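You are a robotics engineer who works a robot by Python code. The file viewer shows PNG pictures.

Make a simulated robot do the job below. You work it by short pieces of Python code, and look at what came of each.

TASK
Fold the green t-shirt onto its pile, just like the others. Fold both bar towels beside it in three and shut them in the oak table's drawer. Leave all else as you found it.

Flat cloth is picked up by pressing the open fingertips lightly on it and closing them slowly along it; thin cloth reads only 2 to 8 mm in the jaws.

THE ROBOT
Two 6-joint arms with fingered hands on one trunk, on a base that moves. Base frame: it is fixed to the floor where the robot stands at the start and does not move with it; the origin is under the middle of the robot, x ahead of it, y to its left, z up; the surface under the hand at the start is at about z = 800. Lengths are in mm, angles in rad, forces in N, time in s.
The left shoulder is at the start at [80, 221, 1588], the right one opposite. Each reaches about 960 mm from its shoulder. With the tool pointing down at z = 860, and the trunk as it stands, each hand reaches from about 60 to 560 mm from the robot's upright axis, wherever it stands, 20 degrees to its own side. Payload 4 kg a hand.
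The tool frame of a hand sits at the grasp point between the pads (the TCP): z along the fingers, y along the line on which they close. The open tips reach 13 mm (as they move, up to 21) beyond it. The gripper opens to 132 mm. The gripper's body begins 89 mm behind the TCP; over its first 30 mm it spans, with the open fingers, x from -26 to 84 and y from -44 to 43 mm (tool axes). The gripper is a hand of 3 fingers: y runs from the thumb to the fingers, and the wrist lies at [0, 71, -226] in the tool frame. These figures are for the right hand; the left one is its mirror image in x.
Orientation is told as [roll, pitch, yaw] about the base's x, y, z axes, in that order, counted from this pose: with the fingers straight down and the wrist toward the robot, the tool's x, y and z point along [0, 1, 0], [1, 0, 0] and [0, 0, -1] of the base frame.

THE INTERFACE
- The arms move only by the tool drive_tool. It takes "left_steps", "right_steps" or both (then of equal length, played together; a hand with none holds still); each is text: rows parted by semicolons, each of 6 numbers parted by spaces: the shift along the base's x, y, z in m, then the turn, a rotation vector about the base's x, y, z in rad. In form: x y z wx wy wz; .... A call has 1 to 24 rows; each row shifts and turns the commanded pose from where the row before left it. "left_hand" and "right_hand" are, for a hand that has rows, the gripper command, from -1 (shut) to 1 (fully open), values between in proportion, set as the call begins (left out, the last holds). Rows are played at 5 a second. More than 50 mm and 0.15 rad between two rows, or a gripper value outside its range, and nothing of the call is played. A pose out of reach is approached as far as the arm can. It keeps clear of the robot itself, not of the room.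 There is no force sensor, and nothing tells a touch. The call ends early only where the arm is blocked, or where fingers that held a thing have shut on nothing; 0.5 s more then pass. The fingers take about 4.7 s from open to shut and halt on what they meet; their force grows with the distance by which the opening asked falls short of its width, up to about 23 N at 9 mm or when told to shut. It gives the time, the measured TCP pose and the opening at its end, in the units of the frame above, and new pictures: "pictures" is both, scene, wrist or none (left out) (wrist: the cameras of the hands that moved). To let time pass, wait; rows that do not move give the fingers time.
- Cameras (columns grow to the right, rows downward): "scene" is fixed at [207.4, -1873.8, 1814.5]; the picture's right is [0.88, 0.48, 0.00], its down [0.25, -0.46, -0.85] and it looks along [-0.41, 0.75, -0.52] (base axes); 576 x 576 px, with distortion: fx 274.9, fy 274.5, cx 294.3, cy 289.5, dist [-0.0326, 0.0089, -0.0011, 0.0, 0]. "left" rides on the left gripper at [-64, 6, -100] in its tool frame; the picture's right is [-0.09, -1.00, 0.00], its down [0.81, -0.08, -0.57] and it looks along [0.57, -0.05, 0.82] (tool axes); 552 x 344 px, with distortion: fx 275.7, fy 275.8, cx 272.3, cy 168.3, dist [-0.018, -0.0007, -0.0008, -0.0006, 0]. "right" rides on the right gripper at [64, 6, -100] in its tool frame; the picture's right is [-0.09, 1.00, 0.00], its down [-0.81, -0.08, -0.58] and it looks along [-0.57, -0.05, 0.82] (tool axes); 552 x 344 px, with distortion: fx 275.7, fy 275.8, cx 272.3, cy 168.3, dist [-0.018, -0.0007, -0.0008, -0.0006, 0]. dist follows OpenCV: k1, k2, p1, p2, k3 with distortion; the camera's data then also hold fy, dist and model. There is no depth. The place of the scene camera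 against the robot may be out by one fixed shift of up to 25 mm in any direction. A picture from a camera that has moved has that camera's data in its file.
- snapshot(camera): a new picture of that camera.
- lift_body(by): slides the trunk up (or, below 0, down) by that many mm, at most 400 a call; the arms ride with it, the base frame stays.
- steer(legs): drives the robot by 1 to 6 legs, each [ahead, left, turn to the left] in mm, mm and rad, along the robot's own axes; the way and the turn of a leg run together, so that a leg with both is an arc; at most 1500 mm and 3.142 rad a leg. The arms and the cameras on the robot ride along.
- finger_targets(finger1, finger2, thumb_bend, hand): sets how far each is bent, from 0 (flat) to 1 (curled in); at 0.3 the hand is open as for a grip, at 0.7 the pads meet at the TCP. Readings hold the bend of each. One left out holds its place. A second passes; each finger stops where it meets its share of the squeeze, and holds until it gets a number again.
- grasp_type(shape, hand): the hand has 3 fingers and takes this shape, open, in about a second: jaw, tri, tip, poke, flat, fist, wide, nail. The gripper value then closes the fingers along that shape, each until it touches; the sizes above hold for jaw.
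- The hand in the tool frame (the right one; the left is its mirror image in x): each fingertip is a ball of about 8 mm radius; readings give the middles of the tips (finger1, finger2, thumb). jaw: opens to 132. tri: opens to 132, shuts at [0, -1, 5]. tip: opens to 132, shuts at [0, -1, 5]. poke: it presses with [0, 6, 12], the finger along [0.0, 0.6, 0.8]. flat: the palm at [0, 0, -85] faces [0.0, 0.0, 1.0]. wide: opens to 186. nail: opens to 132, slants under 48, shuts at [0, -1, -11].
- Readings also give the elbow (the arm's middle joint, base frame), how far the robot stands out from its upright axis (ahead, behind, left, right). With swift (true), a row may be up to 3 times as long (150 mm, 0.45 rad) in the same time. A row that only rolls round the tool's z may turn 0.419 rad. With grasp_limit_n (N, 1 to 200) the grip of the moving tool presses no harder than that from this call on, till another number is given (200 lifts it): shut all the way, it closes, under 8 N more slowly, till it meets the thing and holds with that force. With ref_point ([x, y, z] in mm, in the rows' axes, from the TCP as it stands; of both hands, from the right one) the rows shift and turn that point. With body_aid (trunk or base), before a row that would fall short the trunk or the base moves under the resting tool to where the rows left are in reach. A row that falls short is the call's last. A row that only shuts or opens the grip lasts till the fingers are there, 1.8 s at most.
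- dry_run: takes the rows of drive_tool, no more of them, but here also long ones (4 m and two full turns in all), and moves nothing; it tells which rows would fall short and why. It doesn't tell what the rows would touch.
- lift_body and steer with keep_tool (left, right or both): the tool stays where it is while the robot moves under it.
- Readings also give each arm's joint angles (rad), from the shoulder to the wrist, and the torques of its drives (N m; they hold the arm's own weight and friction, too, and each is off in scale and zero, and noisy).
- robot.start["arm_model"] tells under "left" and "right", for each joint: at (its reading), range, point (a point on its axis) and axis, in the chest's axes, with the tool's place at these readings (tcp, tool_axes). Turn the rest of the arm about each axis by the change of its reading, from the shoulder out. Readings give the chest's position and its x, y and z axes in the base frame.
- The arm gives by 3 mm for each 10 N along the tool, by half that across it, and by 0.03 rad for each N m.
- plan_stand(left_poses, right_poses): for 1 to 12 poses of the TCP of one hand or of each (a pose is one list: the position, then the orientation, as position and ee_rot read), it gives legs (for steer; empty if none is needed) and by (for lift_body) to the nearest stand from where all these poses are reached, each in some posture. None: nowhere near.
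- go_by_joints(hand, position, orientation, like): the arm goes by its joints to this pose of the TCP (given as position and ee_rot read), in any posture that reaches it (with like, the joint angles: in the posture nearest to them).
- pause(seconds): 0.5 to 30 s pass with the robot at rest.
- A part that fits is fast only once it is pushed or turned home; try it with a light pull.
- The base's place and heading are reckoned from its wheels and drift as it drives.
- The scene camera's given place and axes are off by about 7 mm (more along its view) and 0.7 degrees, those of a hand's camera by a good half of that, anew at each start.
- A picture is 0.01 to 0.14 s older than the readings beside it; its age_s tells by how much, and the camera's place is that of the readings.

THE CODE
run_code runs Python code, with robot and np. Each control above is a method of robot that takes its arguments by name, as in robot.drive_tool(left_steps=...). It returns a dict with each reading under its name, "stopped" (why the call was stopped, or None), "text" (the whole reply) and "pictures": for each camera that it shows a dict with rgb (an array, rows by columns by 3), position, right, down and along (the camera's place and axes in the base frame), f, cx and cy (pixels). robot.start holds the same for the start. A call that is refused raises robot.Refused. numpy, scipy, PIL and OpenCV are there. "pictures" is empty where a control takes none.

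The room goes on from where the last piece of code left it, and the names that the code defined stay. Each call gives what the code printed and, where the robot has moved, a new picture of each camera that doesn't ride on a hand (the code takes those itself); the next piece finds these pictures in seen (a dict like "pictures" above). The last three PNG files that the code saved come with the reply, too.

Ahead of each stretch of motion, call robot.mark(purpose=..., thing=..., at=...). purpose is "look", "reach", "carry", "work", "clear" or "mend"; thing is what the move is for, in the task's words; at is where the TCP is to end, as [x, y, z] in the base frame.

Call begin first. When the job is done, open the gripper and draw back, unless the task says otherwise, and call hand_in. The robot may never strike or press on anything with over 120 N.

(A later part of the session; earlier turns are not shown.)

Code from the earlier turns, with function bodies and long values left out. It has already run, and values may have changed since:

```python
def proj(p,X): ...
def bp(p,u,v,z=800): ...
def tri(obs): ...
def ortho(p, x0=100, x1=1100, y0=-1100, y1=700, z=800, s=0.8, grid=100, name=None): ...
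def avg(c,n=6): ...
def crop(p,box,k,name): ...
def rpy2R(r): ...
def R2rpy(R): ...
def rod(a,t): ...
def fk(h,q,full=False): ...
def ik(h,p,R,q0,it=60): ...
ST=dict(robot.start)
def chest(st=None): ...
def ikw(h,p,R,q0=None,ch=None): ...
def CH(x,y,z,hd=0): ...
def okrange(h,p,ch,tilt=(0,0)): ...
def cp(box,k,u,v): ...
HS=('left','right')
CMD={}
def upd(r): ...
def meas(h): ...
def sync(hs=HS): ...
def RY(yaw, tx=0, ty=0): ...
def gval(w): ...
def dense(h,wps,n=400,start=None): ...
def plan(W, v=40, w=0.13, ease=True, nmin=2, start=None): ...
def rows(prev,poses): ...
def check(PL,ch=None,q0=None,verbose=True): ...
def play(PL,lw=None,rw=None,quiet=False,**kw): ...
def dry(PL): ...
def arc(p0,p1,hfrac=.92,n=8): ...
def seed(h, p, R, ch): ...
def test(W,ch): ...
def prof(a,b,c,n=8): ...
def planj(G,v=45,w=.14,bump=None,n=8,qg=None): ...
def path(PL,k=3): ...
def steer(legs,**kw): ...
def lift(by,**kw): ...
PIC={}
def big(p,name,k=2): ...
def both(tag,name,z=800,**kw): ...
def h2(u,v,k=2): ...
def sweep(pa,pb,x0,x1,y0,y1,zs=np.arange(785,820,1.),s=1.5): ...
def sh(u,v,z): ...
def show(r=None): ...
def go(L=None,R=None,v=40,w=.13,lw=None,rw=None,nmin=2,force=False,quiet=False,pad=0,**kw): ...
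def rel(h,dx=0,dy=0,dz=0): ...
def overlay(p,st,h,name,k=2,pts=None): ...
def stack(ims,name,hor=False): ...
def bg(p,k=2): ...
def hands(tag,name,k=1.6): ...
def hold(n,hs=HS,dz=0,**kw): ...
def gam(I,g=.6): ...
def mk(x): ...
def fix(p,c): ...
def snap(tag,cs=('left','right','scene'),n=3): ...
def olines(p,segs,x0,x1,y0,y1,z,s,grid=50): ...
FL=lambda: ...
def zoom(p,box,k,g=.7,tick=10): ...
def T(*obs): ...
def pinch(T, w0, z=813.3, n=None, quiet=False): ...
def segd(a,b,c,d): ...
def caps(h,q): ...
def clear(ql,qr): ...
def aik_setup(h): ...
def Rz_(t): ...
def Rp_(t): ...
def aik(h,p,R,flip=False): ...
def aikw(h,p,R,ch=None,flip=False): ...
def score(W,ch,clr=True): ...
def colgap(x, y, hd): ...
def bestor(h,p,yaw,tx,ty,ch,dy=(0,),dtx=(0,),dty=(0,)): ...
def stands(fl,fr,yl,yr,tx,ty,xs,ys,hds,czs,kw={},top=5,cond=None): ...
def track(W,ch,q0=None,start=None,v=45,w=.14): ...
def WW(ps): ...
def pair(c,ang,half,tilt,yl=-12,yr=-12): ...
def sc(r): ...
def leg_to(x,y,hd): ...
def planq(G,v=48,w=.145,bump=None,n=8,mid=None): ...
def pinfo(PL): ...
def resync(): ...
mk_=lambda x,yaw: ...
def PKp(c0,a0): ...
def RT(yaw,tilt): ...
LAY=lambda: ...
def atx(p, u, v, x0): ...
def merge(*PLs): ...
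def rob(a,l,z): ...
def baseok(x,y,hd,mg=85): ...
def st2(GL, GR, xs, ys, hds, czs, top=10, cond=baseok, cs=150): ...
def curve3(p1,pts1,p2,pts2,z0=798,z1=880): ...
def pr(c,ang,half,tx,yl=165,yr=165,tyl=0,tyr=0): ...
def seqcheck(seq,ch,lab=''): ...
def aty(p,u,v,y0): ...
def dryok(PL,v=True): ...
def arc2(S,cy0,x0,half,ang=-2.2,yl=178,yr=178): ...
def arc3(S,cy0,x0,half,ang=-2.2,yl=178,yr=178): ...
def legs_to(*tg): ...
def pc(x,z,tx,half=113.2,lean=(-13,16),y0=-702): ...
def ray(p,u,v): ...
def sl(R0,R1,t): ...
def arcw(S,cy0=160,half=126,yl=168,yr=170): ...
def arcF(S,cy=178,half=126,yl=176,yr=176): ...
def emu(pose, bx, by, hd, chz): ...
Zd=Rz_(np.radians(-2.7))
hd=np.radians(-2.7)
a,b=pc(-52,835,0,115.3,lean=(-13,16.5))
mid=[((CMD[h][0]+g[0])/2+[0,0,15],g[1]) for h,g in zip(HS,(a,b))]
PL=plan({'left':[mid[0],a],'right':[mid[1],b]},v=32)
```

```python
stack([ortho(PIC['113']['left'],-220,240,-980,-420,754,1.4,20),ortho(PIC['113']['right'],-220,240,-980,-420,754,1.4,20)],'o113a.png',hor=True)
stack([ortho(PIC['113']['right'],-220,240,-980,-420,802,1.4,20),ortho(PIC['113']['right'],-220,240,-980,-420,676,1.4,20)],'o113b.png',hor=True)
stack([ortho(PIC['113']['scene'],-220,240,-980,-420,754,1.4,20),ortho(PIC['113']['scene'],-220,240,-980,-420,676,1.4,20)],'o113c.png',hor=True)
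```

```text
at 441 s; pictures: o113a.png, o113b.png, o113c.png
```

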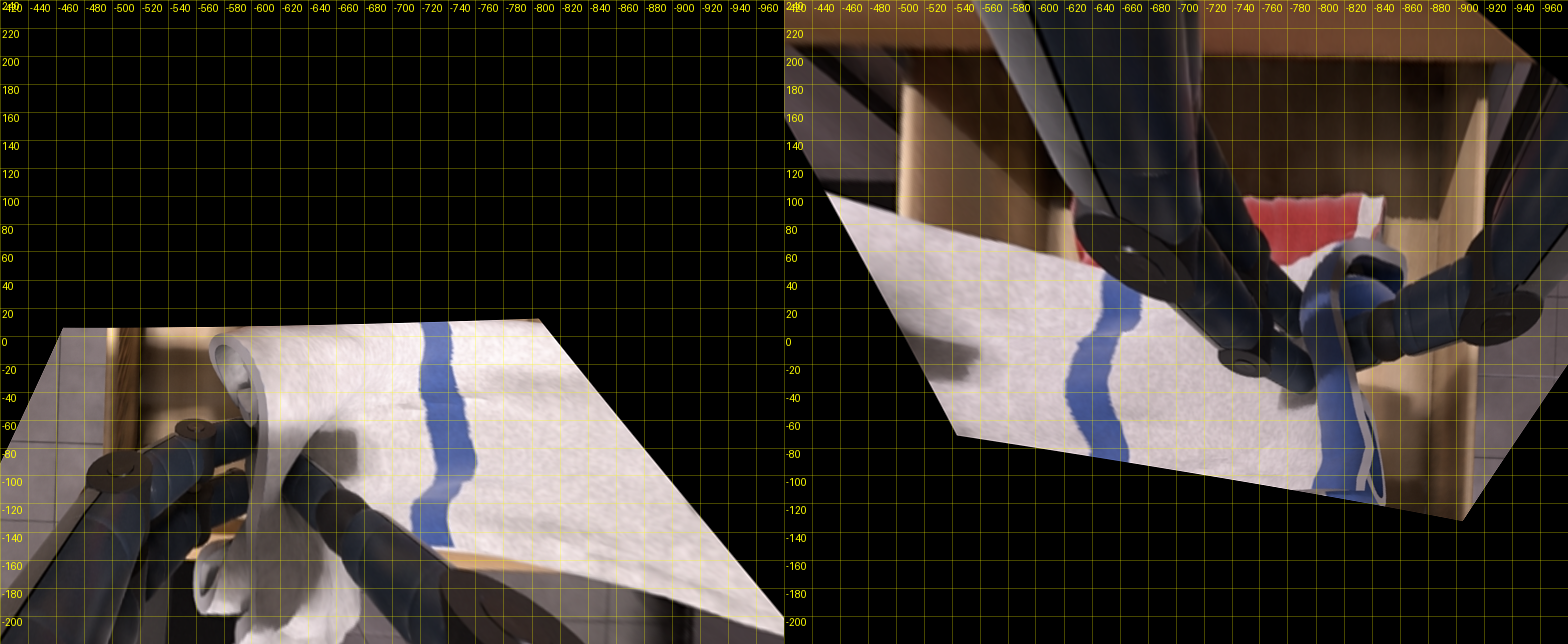

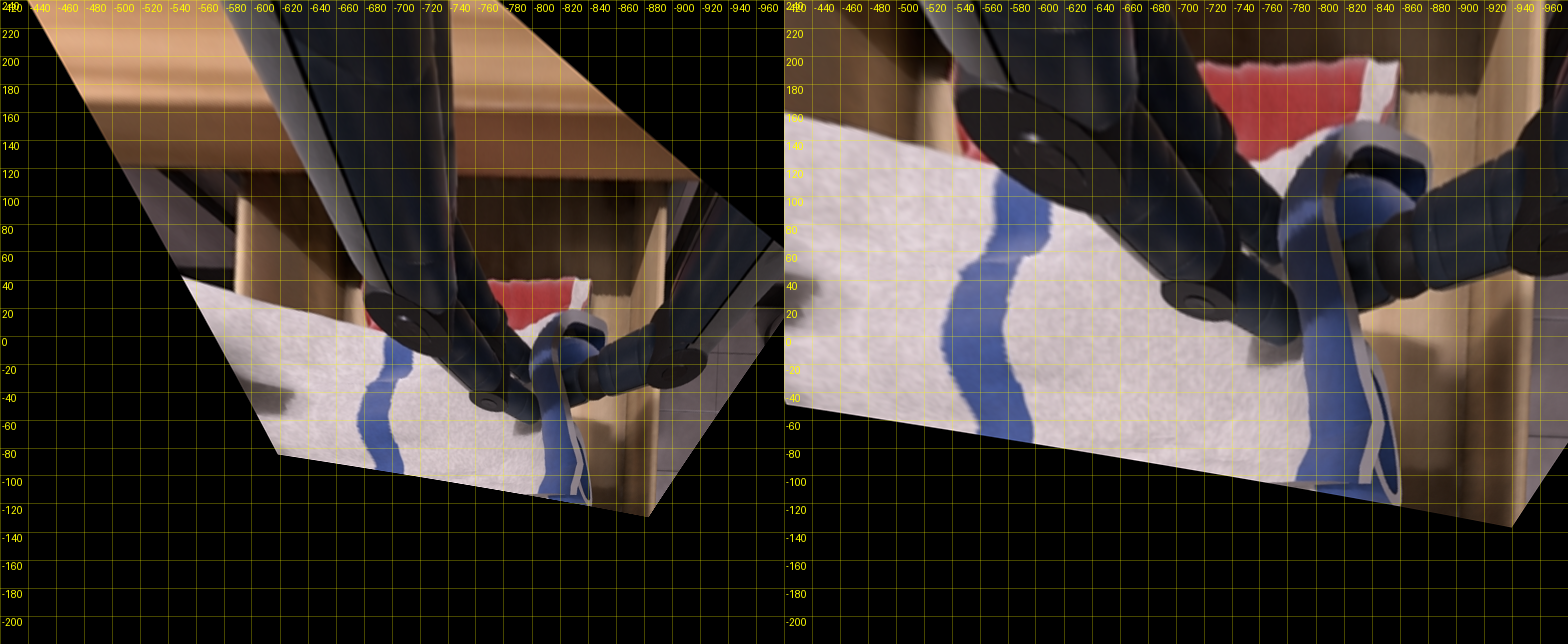

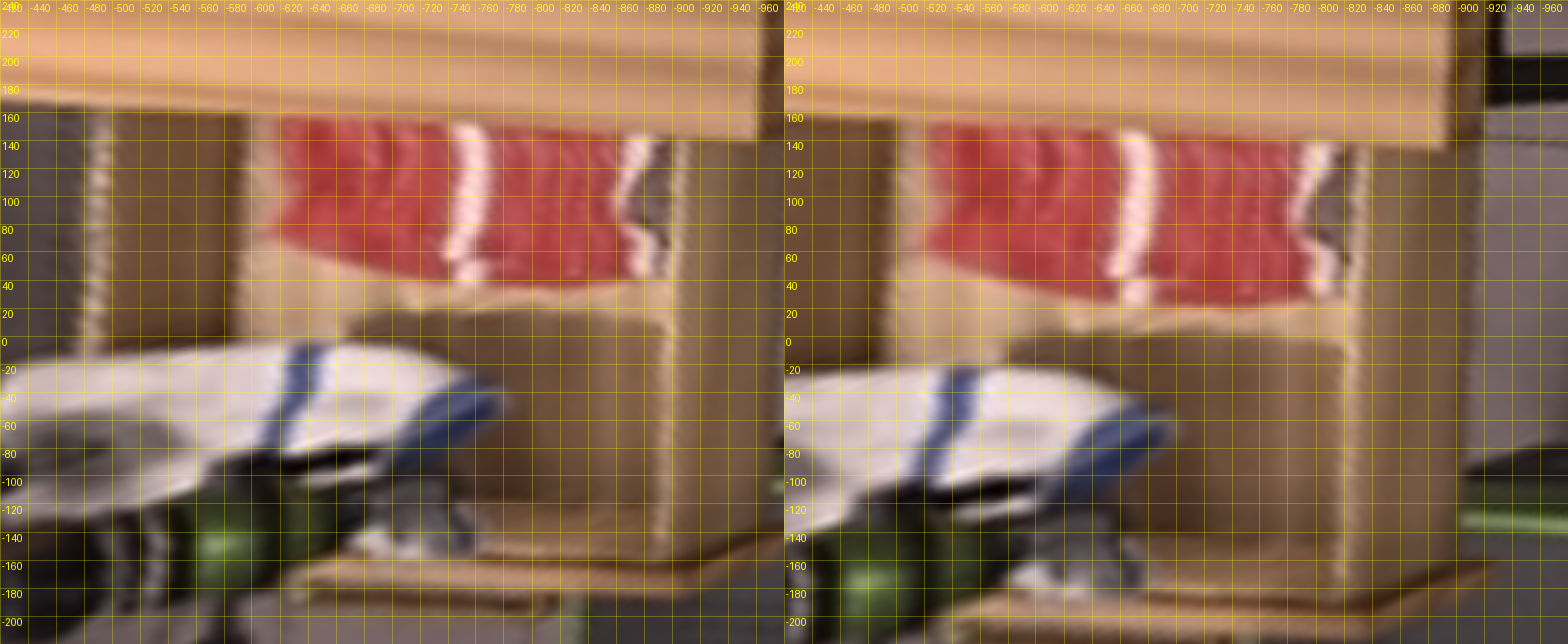

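```python
Wq=WW([pc(-50,775,-2,115.3,(-13,16.5),-710),pc(-52,725,-4,115.3,(-13,16.5),-710),pc(-54,694,-4,115.3,(-13,16.5),-710)])
PL=plan(Wq,v=20)
check(PL);assert dryok(PL)
play(PL)
snap('114',n=4)
hands('114','h114.png',1.8)
zoom(PIC['114']['scene'],(300,290,410,400),8).save('s114.png')
```

```text
left rows 9 worst 0.0mm 0.000rad @6 maxstep 0.10 margin 0.62 (5, 0) q [-0.25  0.16  0.    0.95  1.03 -1.16  1.36]
  right rows 9 worst 0.0mm 0.000rad @6 maxstep 0.09 margin 0.34 (5, 0) q [ 0.    0.07  0.    1.16 -0.42 -1.33 -1.46]
  left [ -48.5 -587.4  694.8] err [0.07 0.19 0.8 ] rot 0.004 w 6.1 tipz [678.7 681.1 687.2] tq [0.97, 7.95, -0.36, 6.77, 0.66, -0.46, -0.08]
  right [ -58.3 -819.3  695.1] err [ 1.13 -1.37  1.1 ] rot 0.004 w 7.5 tipz [685.6 684.6 682.6] tq [0.56, 8.72, 0.15, 5.31, -0.11, 0.03, 0.21]
  t 443.5 stopped None base [-484.2, -572.2, -0.046] chest [-480.8, -573.0, 1449.4]
at 444 s; pictures: scene, h114.png, s114.png
```

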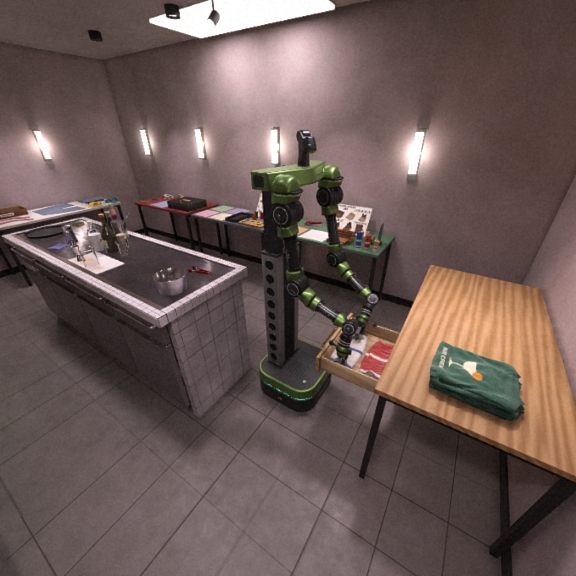

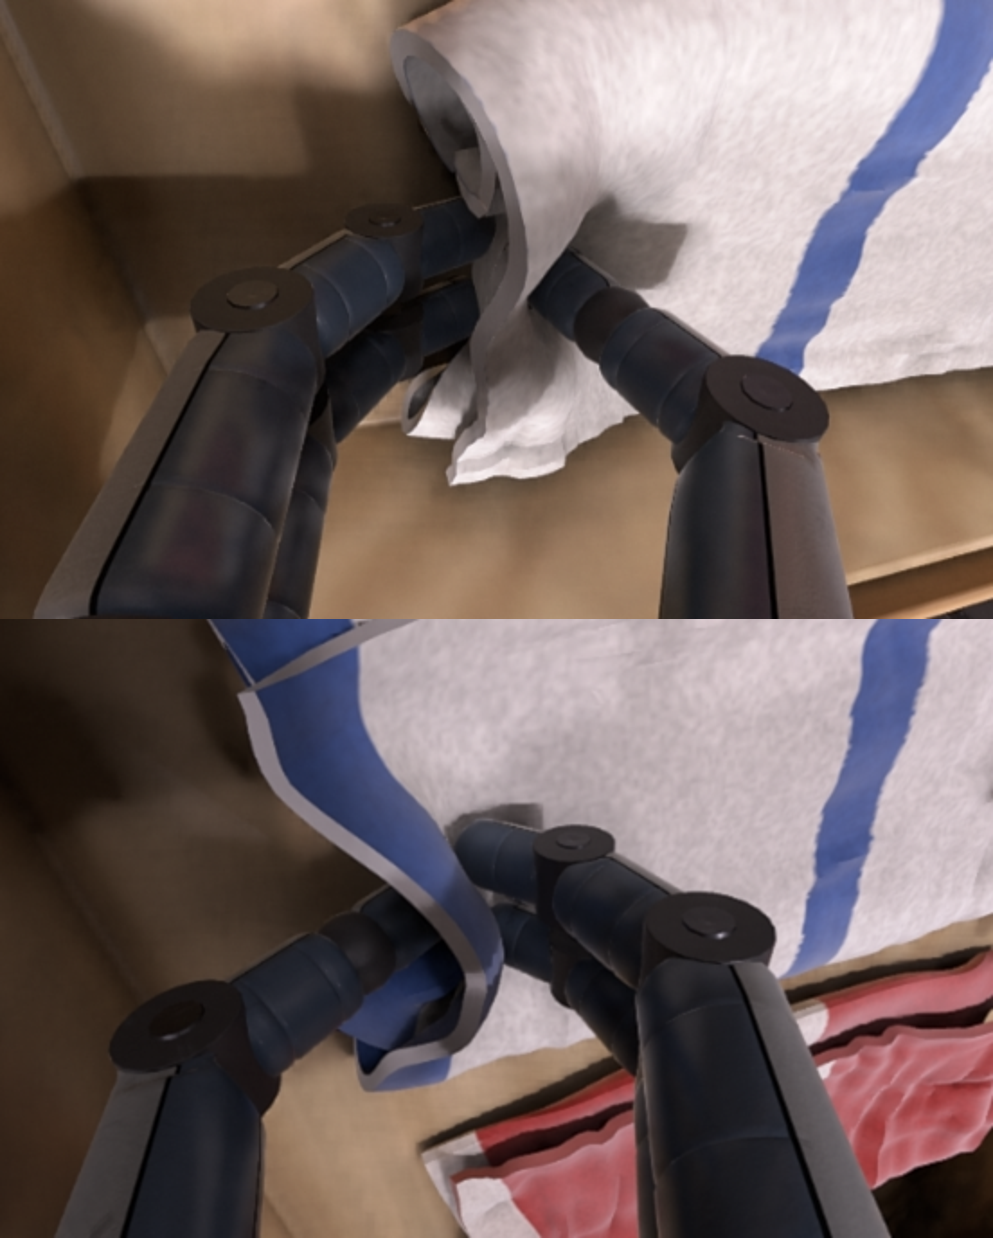

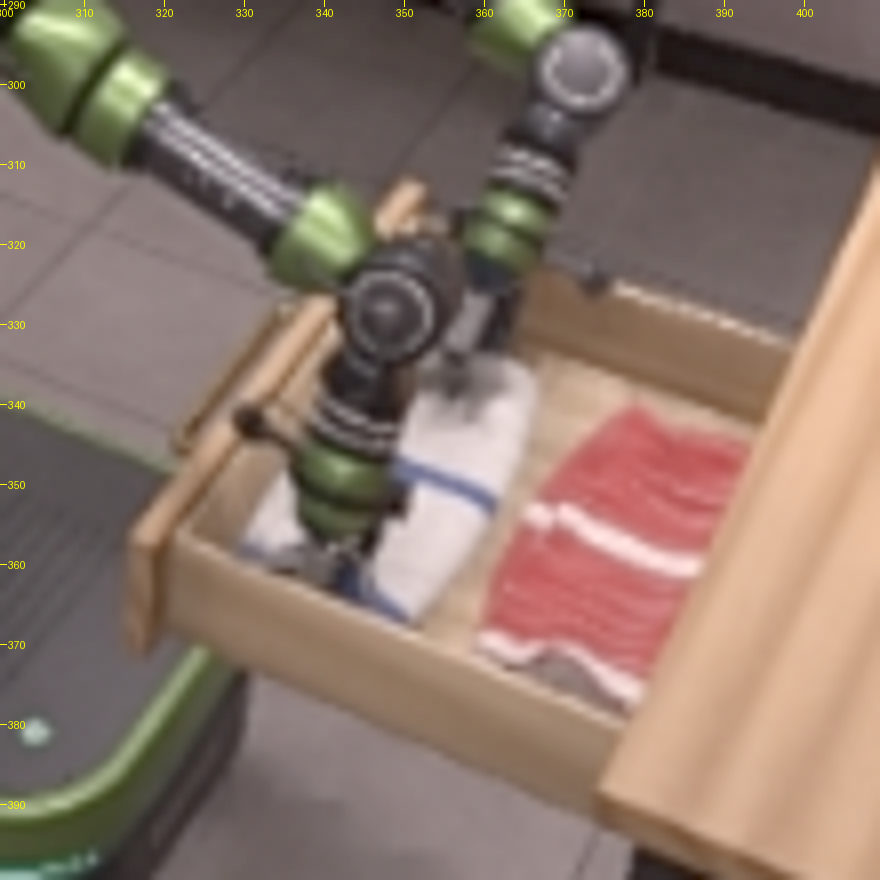

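```python
robot.mark(purpose='clear',thing='white bar towel',at=[-54,-703,800])
PLr=plan(WW([pc(-54,694,-4,130,(-6,7),-710)]),v=3.2,w=.04,ease=False,nmin=6)
st={h:PLr[h][-1] for h in HS}
PLs=plan(WW([pc(-54,697,-4,139,(-2,2),-710),pc(-53,722,-4,141,(-1,1),-710),pc(-50,800,-2,135,(-2,2),-710)]),v=20,w=.06,start=st)
PL={h:PLr[h]+PLs[h] for h in HS}
check(PL);path(PL,1);assert dryok(PL)
play(PL,lw=36,rw=36)
snap('115',n=4)
hands('115','h115.png',1.8)
zoom(PIC['115']['scene'],(300,290,410,400),8).save('s115.png')
```

```text
left rows 15 worst 0.0mm 0.000rad @6 maxstep 0.09 margin 0.64 (5, 14) q [-0.31  0.02  0.    1.5   0.72 -1.37  1.78]
  right rows 15 worst 0.0mm 0.000rad @9 maxstep 0.08 margin 0.36 (5, 14) q [-0.1  -0.02  0.    1.56 -0.66 -1.65 -1.48]
left [(-48, -585, 694), (-48, -583, 694), (-48, -580, 694), (-48, -578, 694), (-48, -575, 694), (-48, -573, 694), (-48, -570, 694), (-48, -566, 696), (-47, -563, 706), (-46, -562, 725), (-46, -562, 743), (-45, -563, 762), (-44, -565, 780), (-44, -567, 794), (-44, -568, 800)]
right [(-60, -820, 694), (-60, -823, 694), (-60, -825, 694), (-60, -828, 694), (-60, -830, 694), (-60, -833, 694), (-60, -835, 694), (-61, -840, 696), (-60, -843, 706), (-60, -844, 725), (-59, -843, 743), (-58, -843, 762), (-57, -841, 780), (-57, -839, 794), (-56, -838, 800)]
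  left [ -43.5 -568.7  799.7] err [ 0.14 -0.6  -0.3 ] rot 0.005 w 36.9 tipz [785.5 786.4 788.4] tq [0.43, 7.75, -0.33, 8.94, 0.59, -0.08, -0.01]
  right [ -56.1 -837.5  799.5] err [ 0.26  0.3  -0.5 ] rot 0.003 w 35.5 tipz [787.3 787.2 786.9] tq [0.18, 8.54, -0.15, 6.3, -0.47, -0.2, 0.12]
  t 447.7 stopped None base [-484.2, -572.2, -0.046] chest [-480.9, -573.0, 1449.3]
at 448 s; pictures: scene, h115.png, s115.png
```

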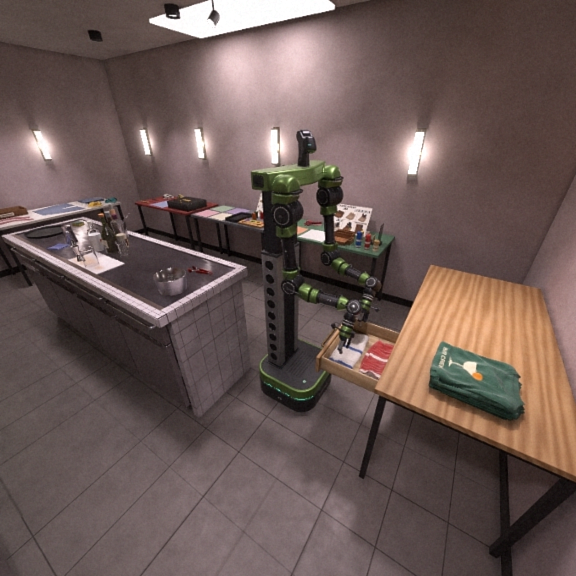

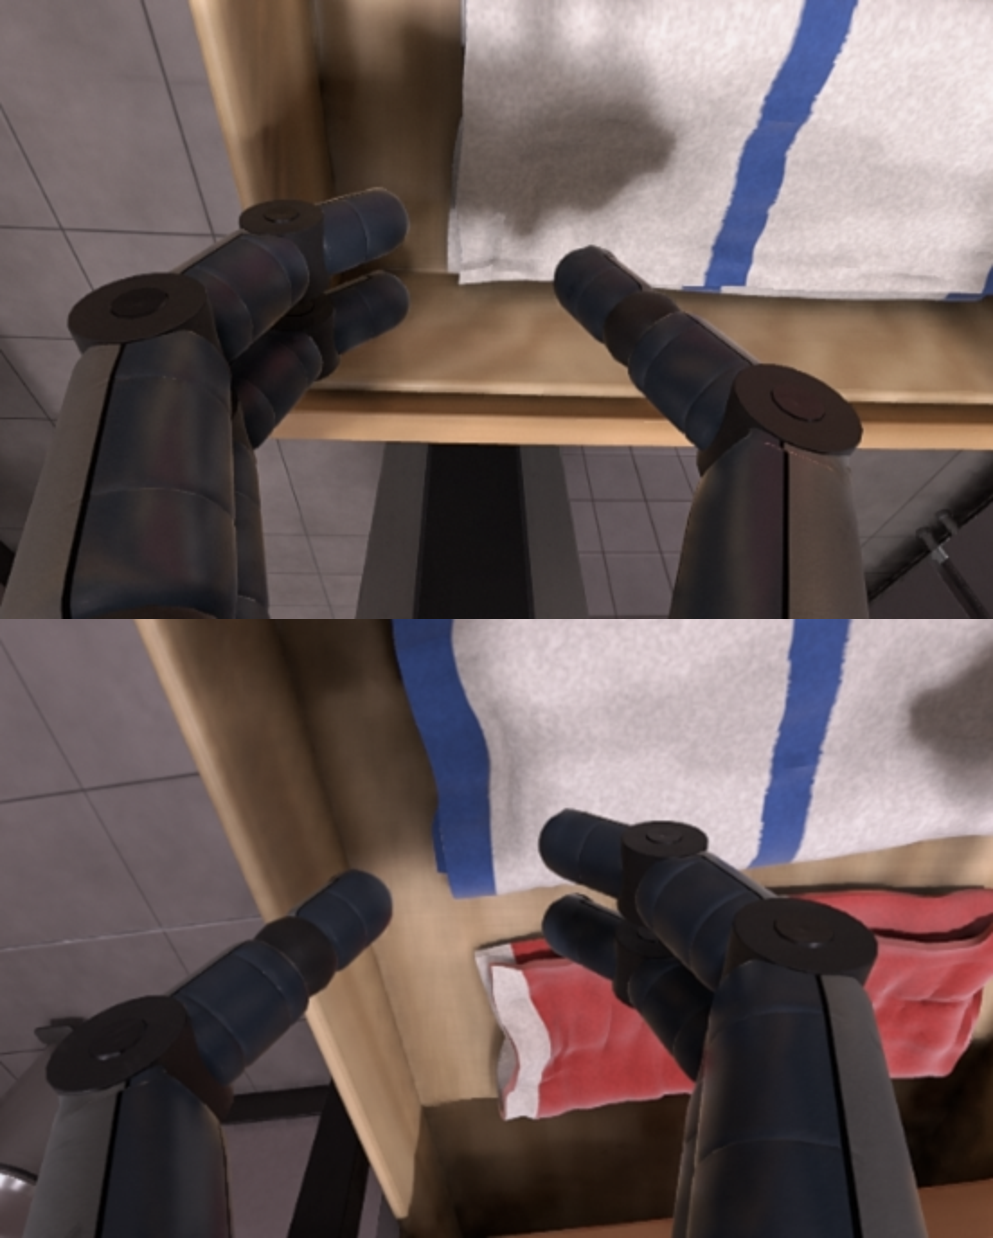

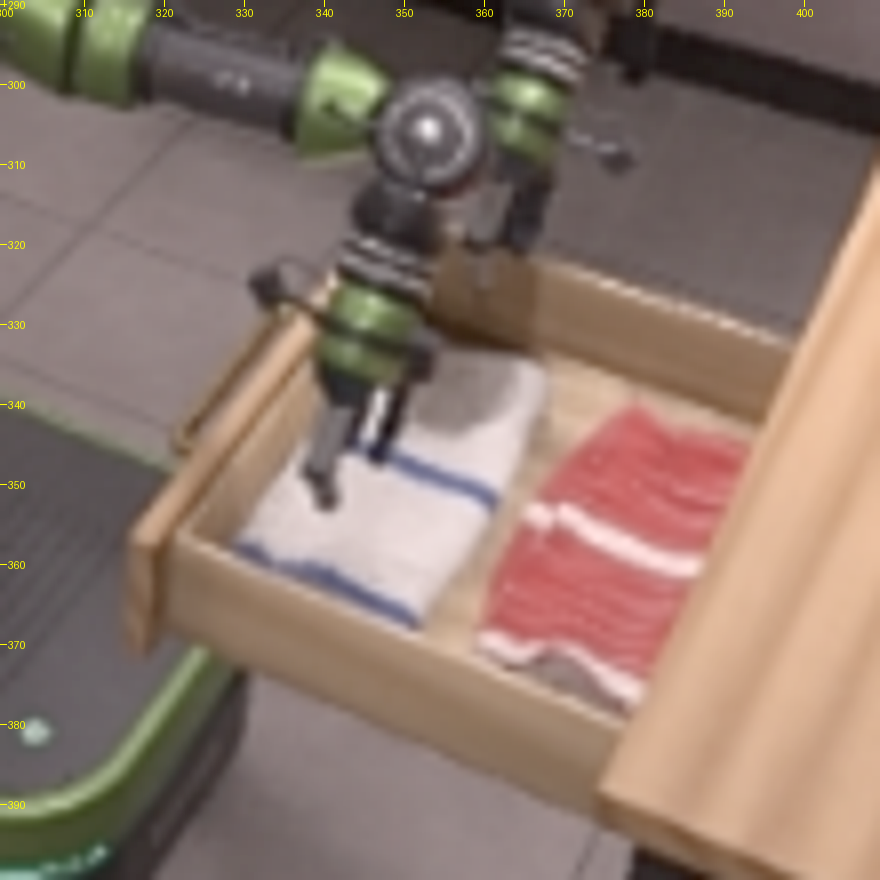

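```python
stack([zoom(PIC['115']['right'],(240,140,552,300),4.5),zoom(PIC['114']['right'],(220,170,552,344),4.2)],'z115.png')
print(T(('114','right',253.3,311.7),('115','right',273.9,193.3)))
print(T(('114','right',234,297),('115','right',264,184)))
stack([ortho(PIC['115']['left'],-220,240,-980,-420,760,1.4,20),ortho(PIC['115']['right'],-220,240,-980,-420,684,1.4,20)],'o115.png',hor=True)
```

```text
(array([  46.6 , -843.31,  693.27]), [array([ 0.3, -0.1]), array([-0.2,  0. ])])
(array([  42.57, -852.46,  681.43]), [array([ 0.8, -0.3]), array([-0.6,  0.1])])
at 448 s; pictures: z115.png, o115.png
```

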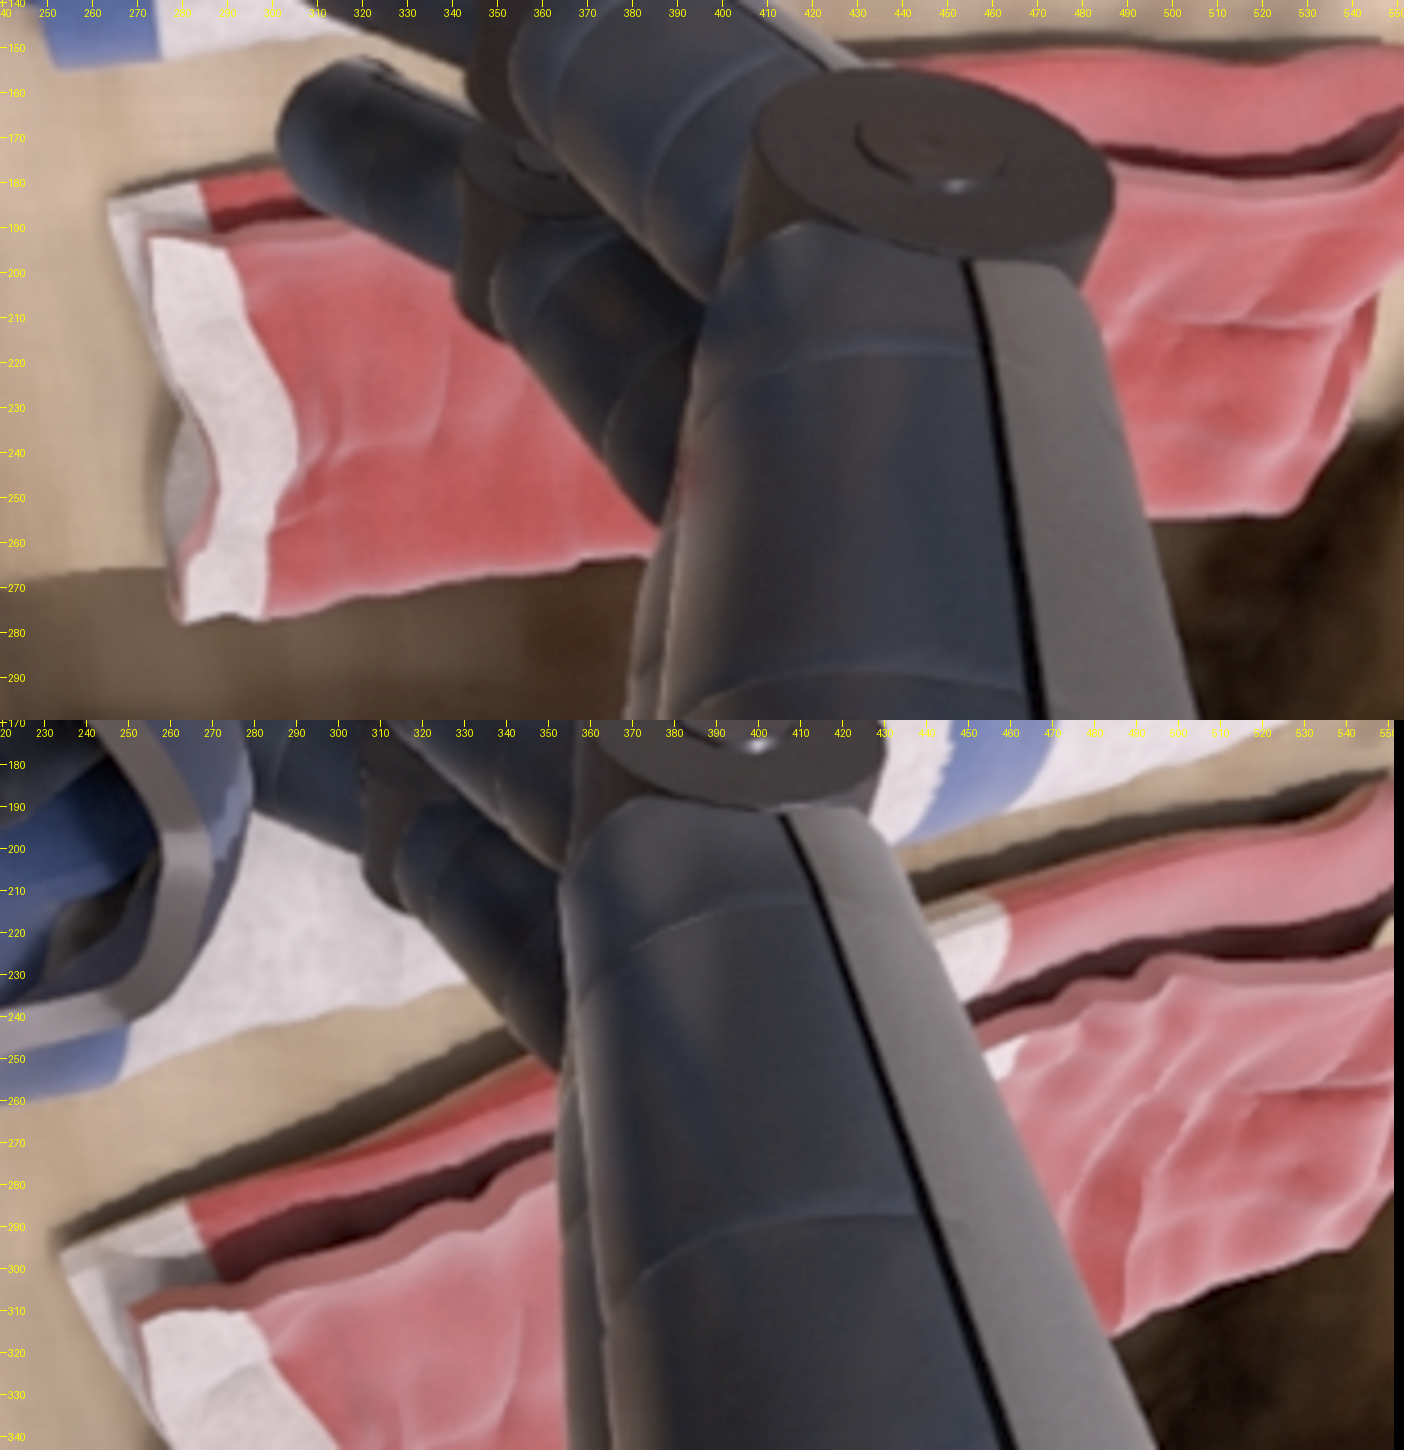

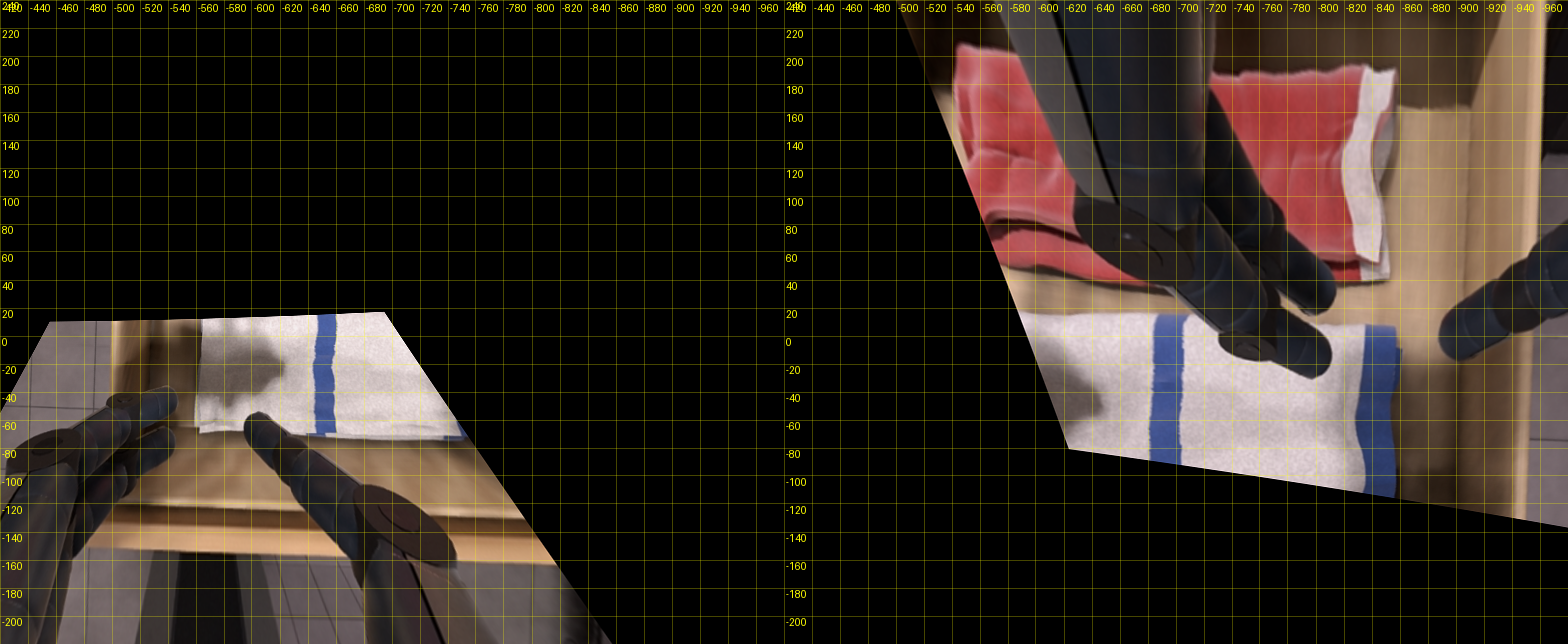

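```python
for k,v in PIC.items():
    if isinstance(v,dict) and 'right' in v and isinstance(v['right'],dict):
        p=np.array(v['right']['position'])
        if p[1]<-500 and p[2]<900 and p[0]<250: print(k,p.round(0),np.array(v['right']['along']).round(2))
stack([ortho(PIC['115']['scene'],-260,240,-980,-420,714,1.4,20),ortho(PIC['115']['scene'],-260,240,-980,-420,766,1.4,20)],'o115s.png',hor=True)
```

```text
48 [-158. -506.  794.] [ 0.51 -0.57 -0.64]
49 [ -16. -621.  752.] [ 0.75 -0.61 -0.25]
50 [-169. -615.  746.] [ 0.76 -0.6  -0.25]
51 [-201. -613.  746.] [ 0.76 -0.6  -0.25]
52 [-280. -610.  746.] [ 0.75 -0.61 -0.25]
75 [ -45. -823.  877.] [ 0.66  0.13 -0.74]
76 [  -1. -822.  767.] [ 0.84  0.09 -0.54]
114 [-116. -834.  798.] [ 0.52  0.15 -0.84]
at 448 s; pictures: o115s.png
```

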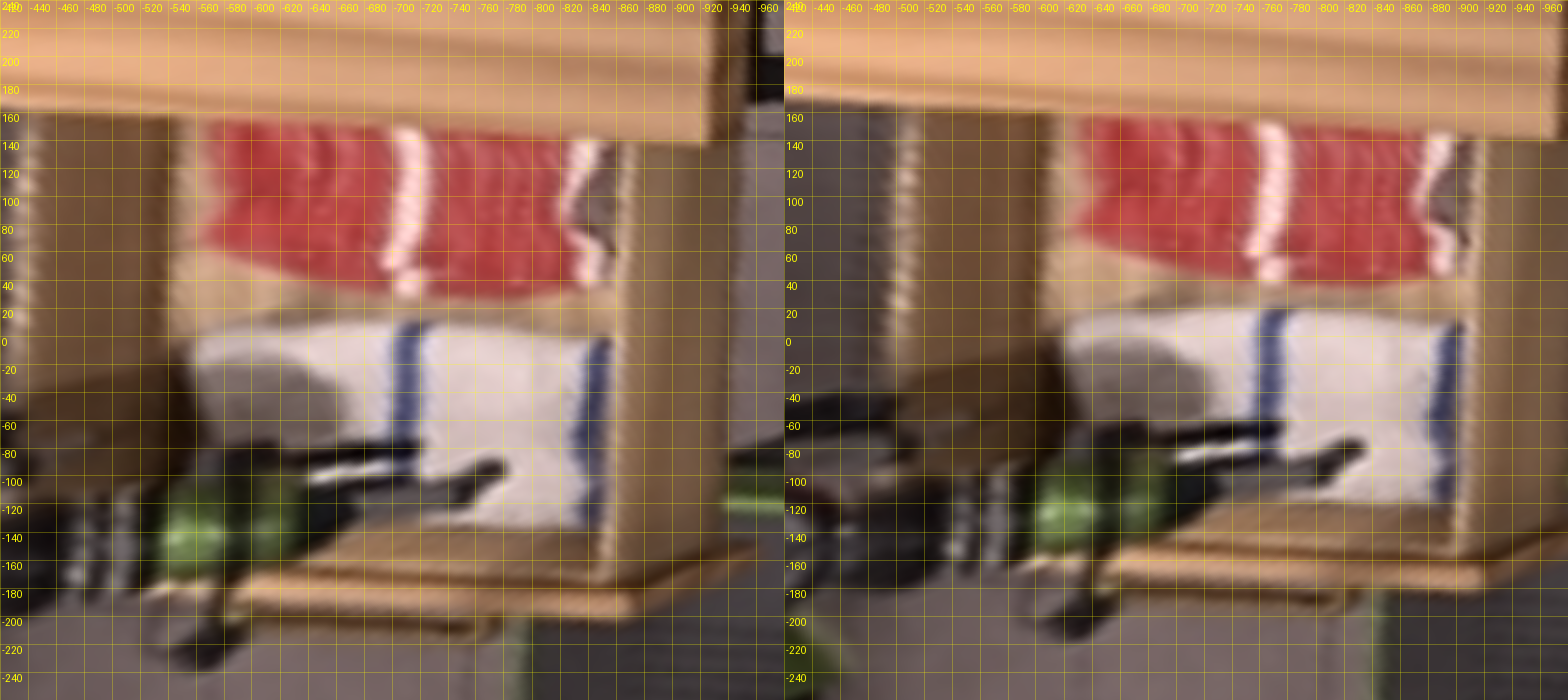

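```python
stack([bg(PIC[t]['right'],1.8) for t in ('48','49')],'old.png')
stack([zoom(PIC['48']['scene'],(350,300,420,410),7),zoom(PIC['0']['scene'],(350,300,420,410),7)],'olds.png',hor=True)
```

```text
at 448 s; pictures: old.png, olds.png
```

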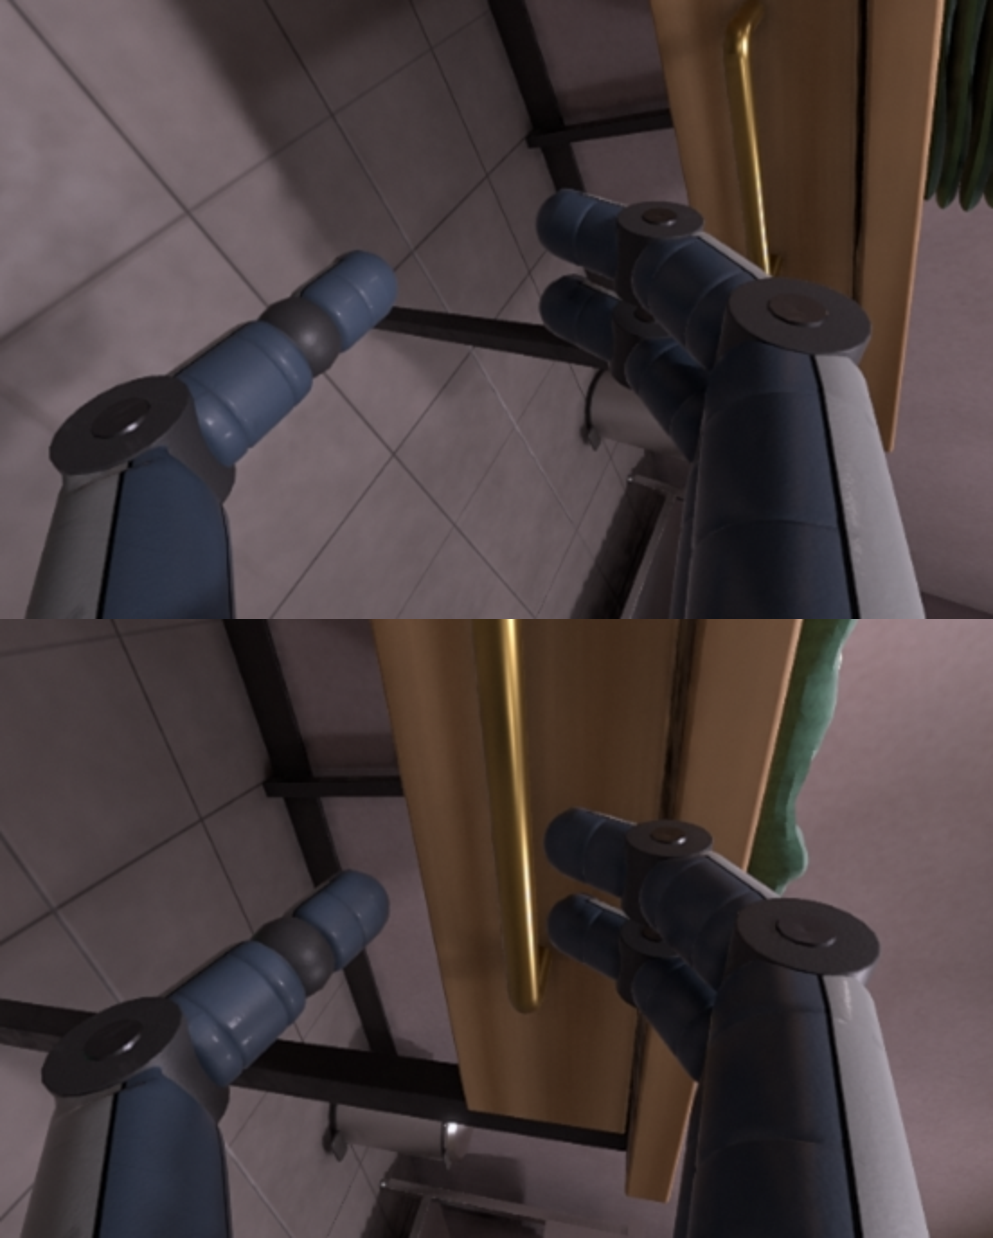

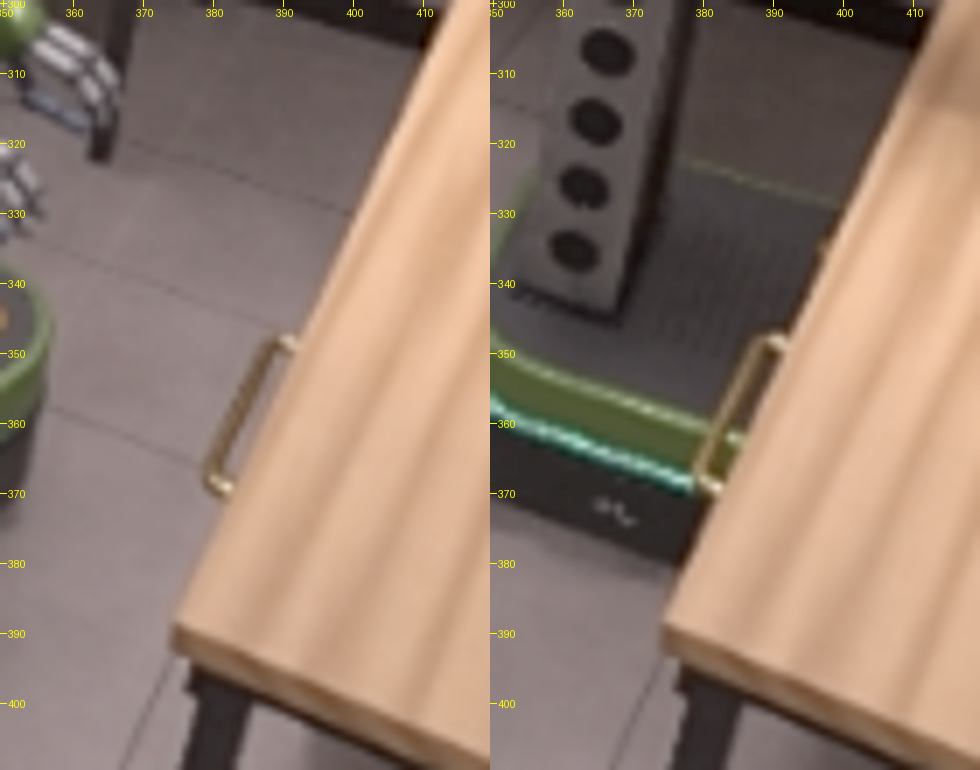

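```python
def pz(x,z,tx): return (np.array([x,-745-(x+200)*.047,z],float),Zd@RY(89,tx,0))
WR=[((-130,-800,812),Zd@RY(89,8,1)),pz(-204,798,18),pz(-203,762,20),pz(-192,750,21)]
WL=[((-55,-535,830),Zd@RY(89,0,-1)),((-70,-470,862),Zd@RY(89,3,0)),((-80,-430,876),Zd@RY(89,5,0)),((-85,-410,880),Zd@RY(89,6,0))]
PL=plan({'left':WL,'right':WR},v=28,w=.12)
check(PL);pinfo(PL);path(PL,1)
st={h:PL[h][-1] for h in HS}
PLp=plan({'right':[pz(-30,749,28),pz(140,747,35)]},v=24,w=.1,start=st)
full={'left':PL['left']+[PL['left'][-1]]*len(PLp['right']),'right':PL['right']+PLp['right']}
check(full);pinfo(full);print(dryok(PL),dryok(full))
```

```text
left rows 11 worst 0.0mm 0.000rad @0 maxstep 0.08 margin 0.29 (5, 10) q [ 0.11 -0.24  0.    2.    0.71 -1.72  1.54]
  right rows 11 worst 0.0mm 0.000rad @6 maxstep 0.17 margin 0.28 (5, 6) q [-0.75 -0.44  0.    1.72 -0.71 -1.6  -0.57]
clear 141 lowest body {'left': 862, 'right': 803} tcp zmin {'left': 803, 'right': 750} xmax {'left': -45, 'right': -65}
left [(-45, -566, 803), (-47, -559, 811), (-51, -548, 820), (-55, -535, 830), (-59, -521, 838), (-62, -507, 846), (-66, -488, 854), (-72, -464, 865), (-78, -439, 874), (-83, -419, 878), (-85, -410, 880)]
right [(-65, -834, 802), (-83, -826, 807), (-107, -813, 811), (-131, -800, 812), (-153, -784, 811), (-175, -768, 808), (-196, -751, 804), (-204, -745, 794), (-203, -745, 769), (-199, -745, 755), (-192, -745, 750)]
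  left rows 27 worst 0.0mm 0.000rad @0 maxstep 0.08 margin 0.29 (5, 10) q [ 0.11 -0.24  0.    2.    0.71 -1.72  1.54]
  right rows 27 worst 0.0mm 0.000rad @6 maxstep 0.17 margin 0.28 (5, 6) q [-0.3   0.3   0.    0.87 -0.98 -1.1  -0.58]
clear 141 lowest body {'left': 862, 'right': 774} tcp zmin {'left': 803, 'right': 747} xmax {'left': -45, 'right': 140}
True True
at 448 s; pictures: scene
```

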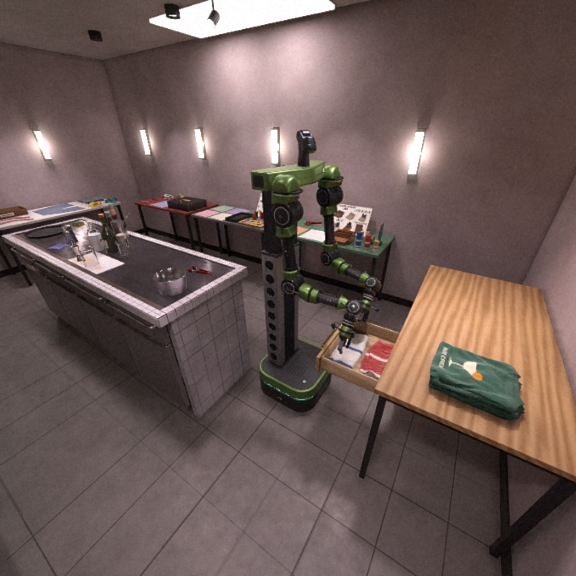

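```python
robot.mark(purpose='reach',thing="oak table's drawer",at=[-192,-745,750])
play(PL)
snap('116',n=4)
hands('116','h116.png',1.8)
zoom(PIC['116']['scene'],(290,290,410,400),8).save('s116.png')
p,R=meas('right');print([(p+R@np.array(t)).round(1) for t in ST['right_fingertips']])
```

```text
left [ -85.3 -410.3  879.4] err [-0.3 -0.3 -0.6] rot 0.002 w 36.9 tipz [867.8 865.3 867.1] tq [0.16, 3.47, -0.2, 8.91, 0.59, 0.01, 0.0]
  right [-191.9 -745.   749.5] err [ 0.1   0.38 -0.5 ] rot 0.004 w 35.5 tipz [732.2 741.3 737.9] tq [0.58, -0.01, -0.17, 6.03, -0.56, -0.22, 0.19]
  t 451.1 stopped None base [-484.2, -572.2, -0.046] chest [-482.3, -572.7, 1449.3]
[array([-199.2, -718.8,  740.2]), array([-177.6, -719.2,  749.3]), array([-192.5, -771.9,  745.9])]
at 451 s; pictures: scene, h116.png, s116.png
```

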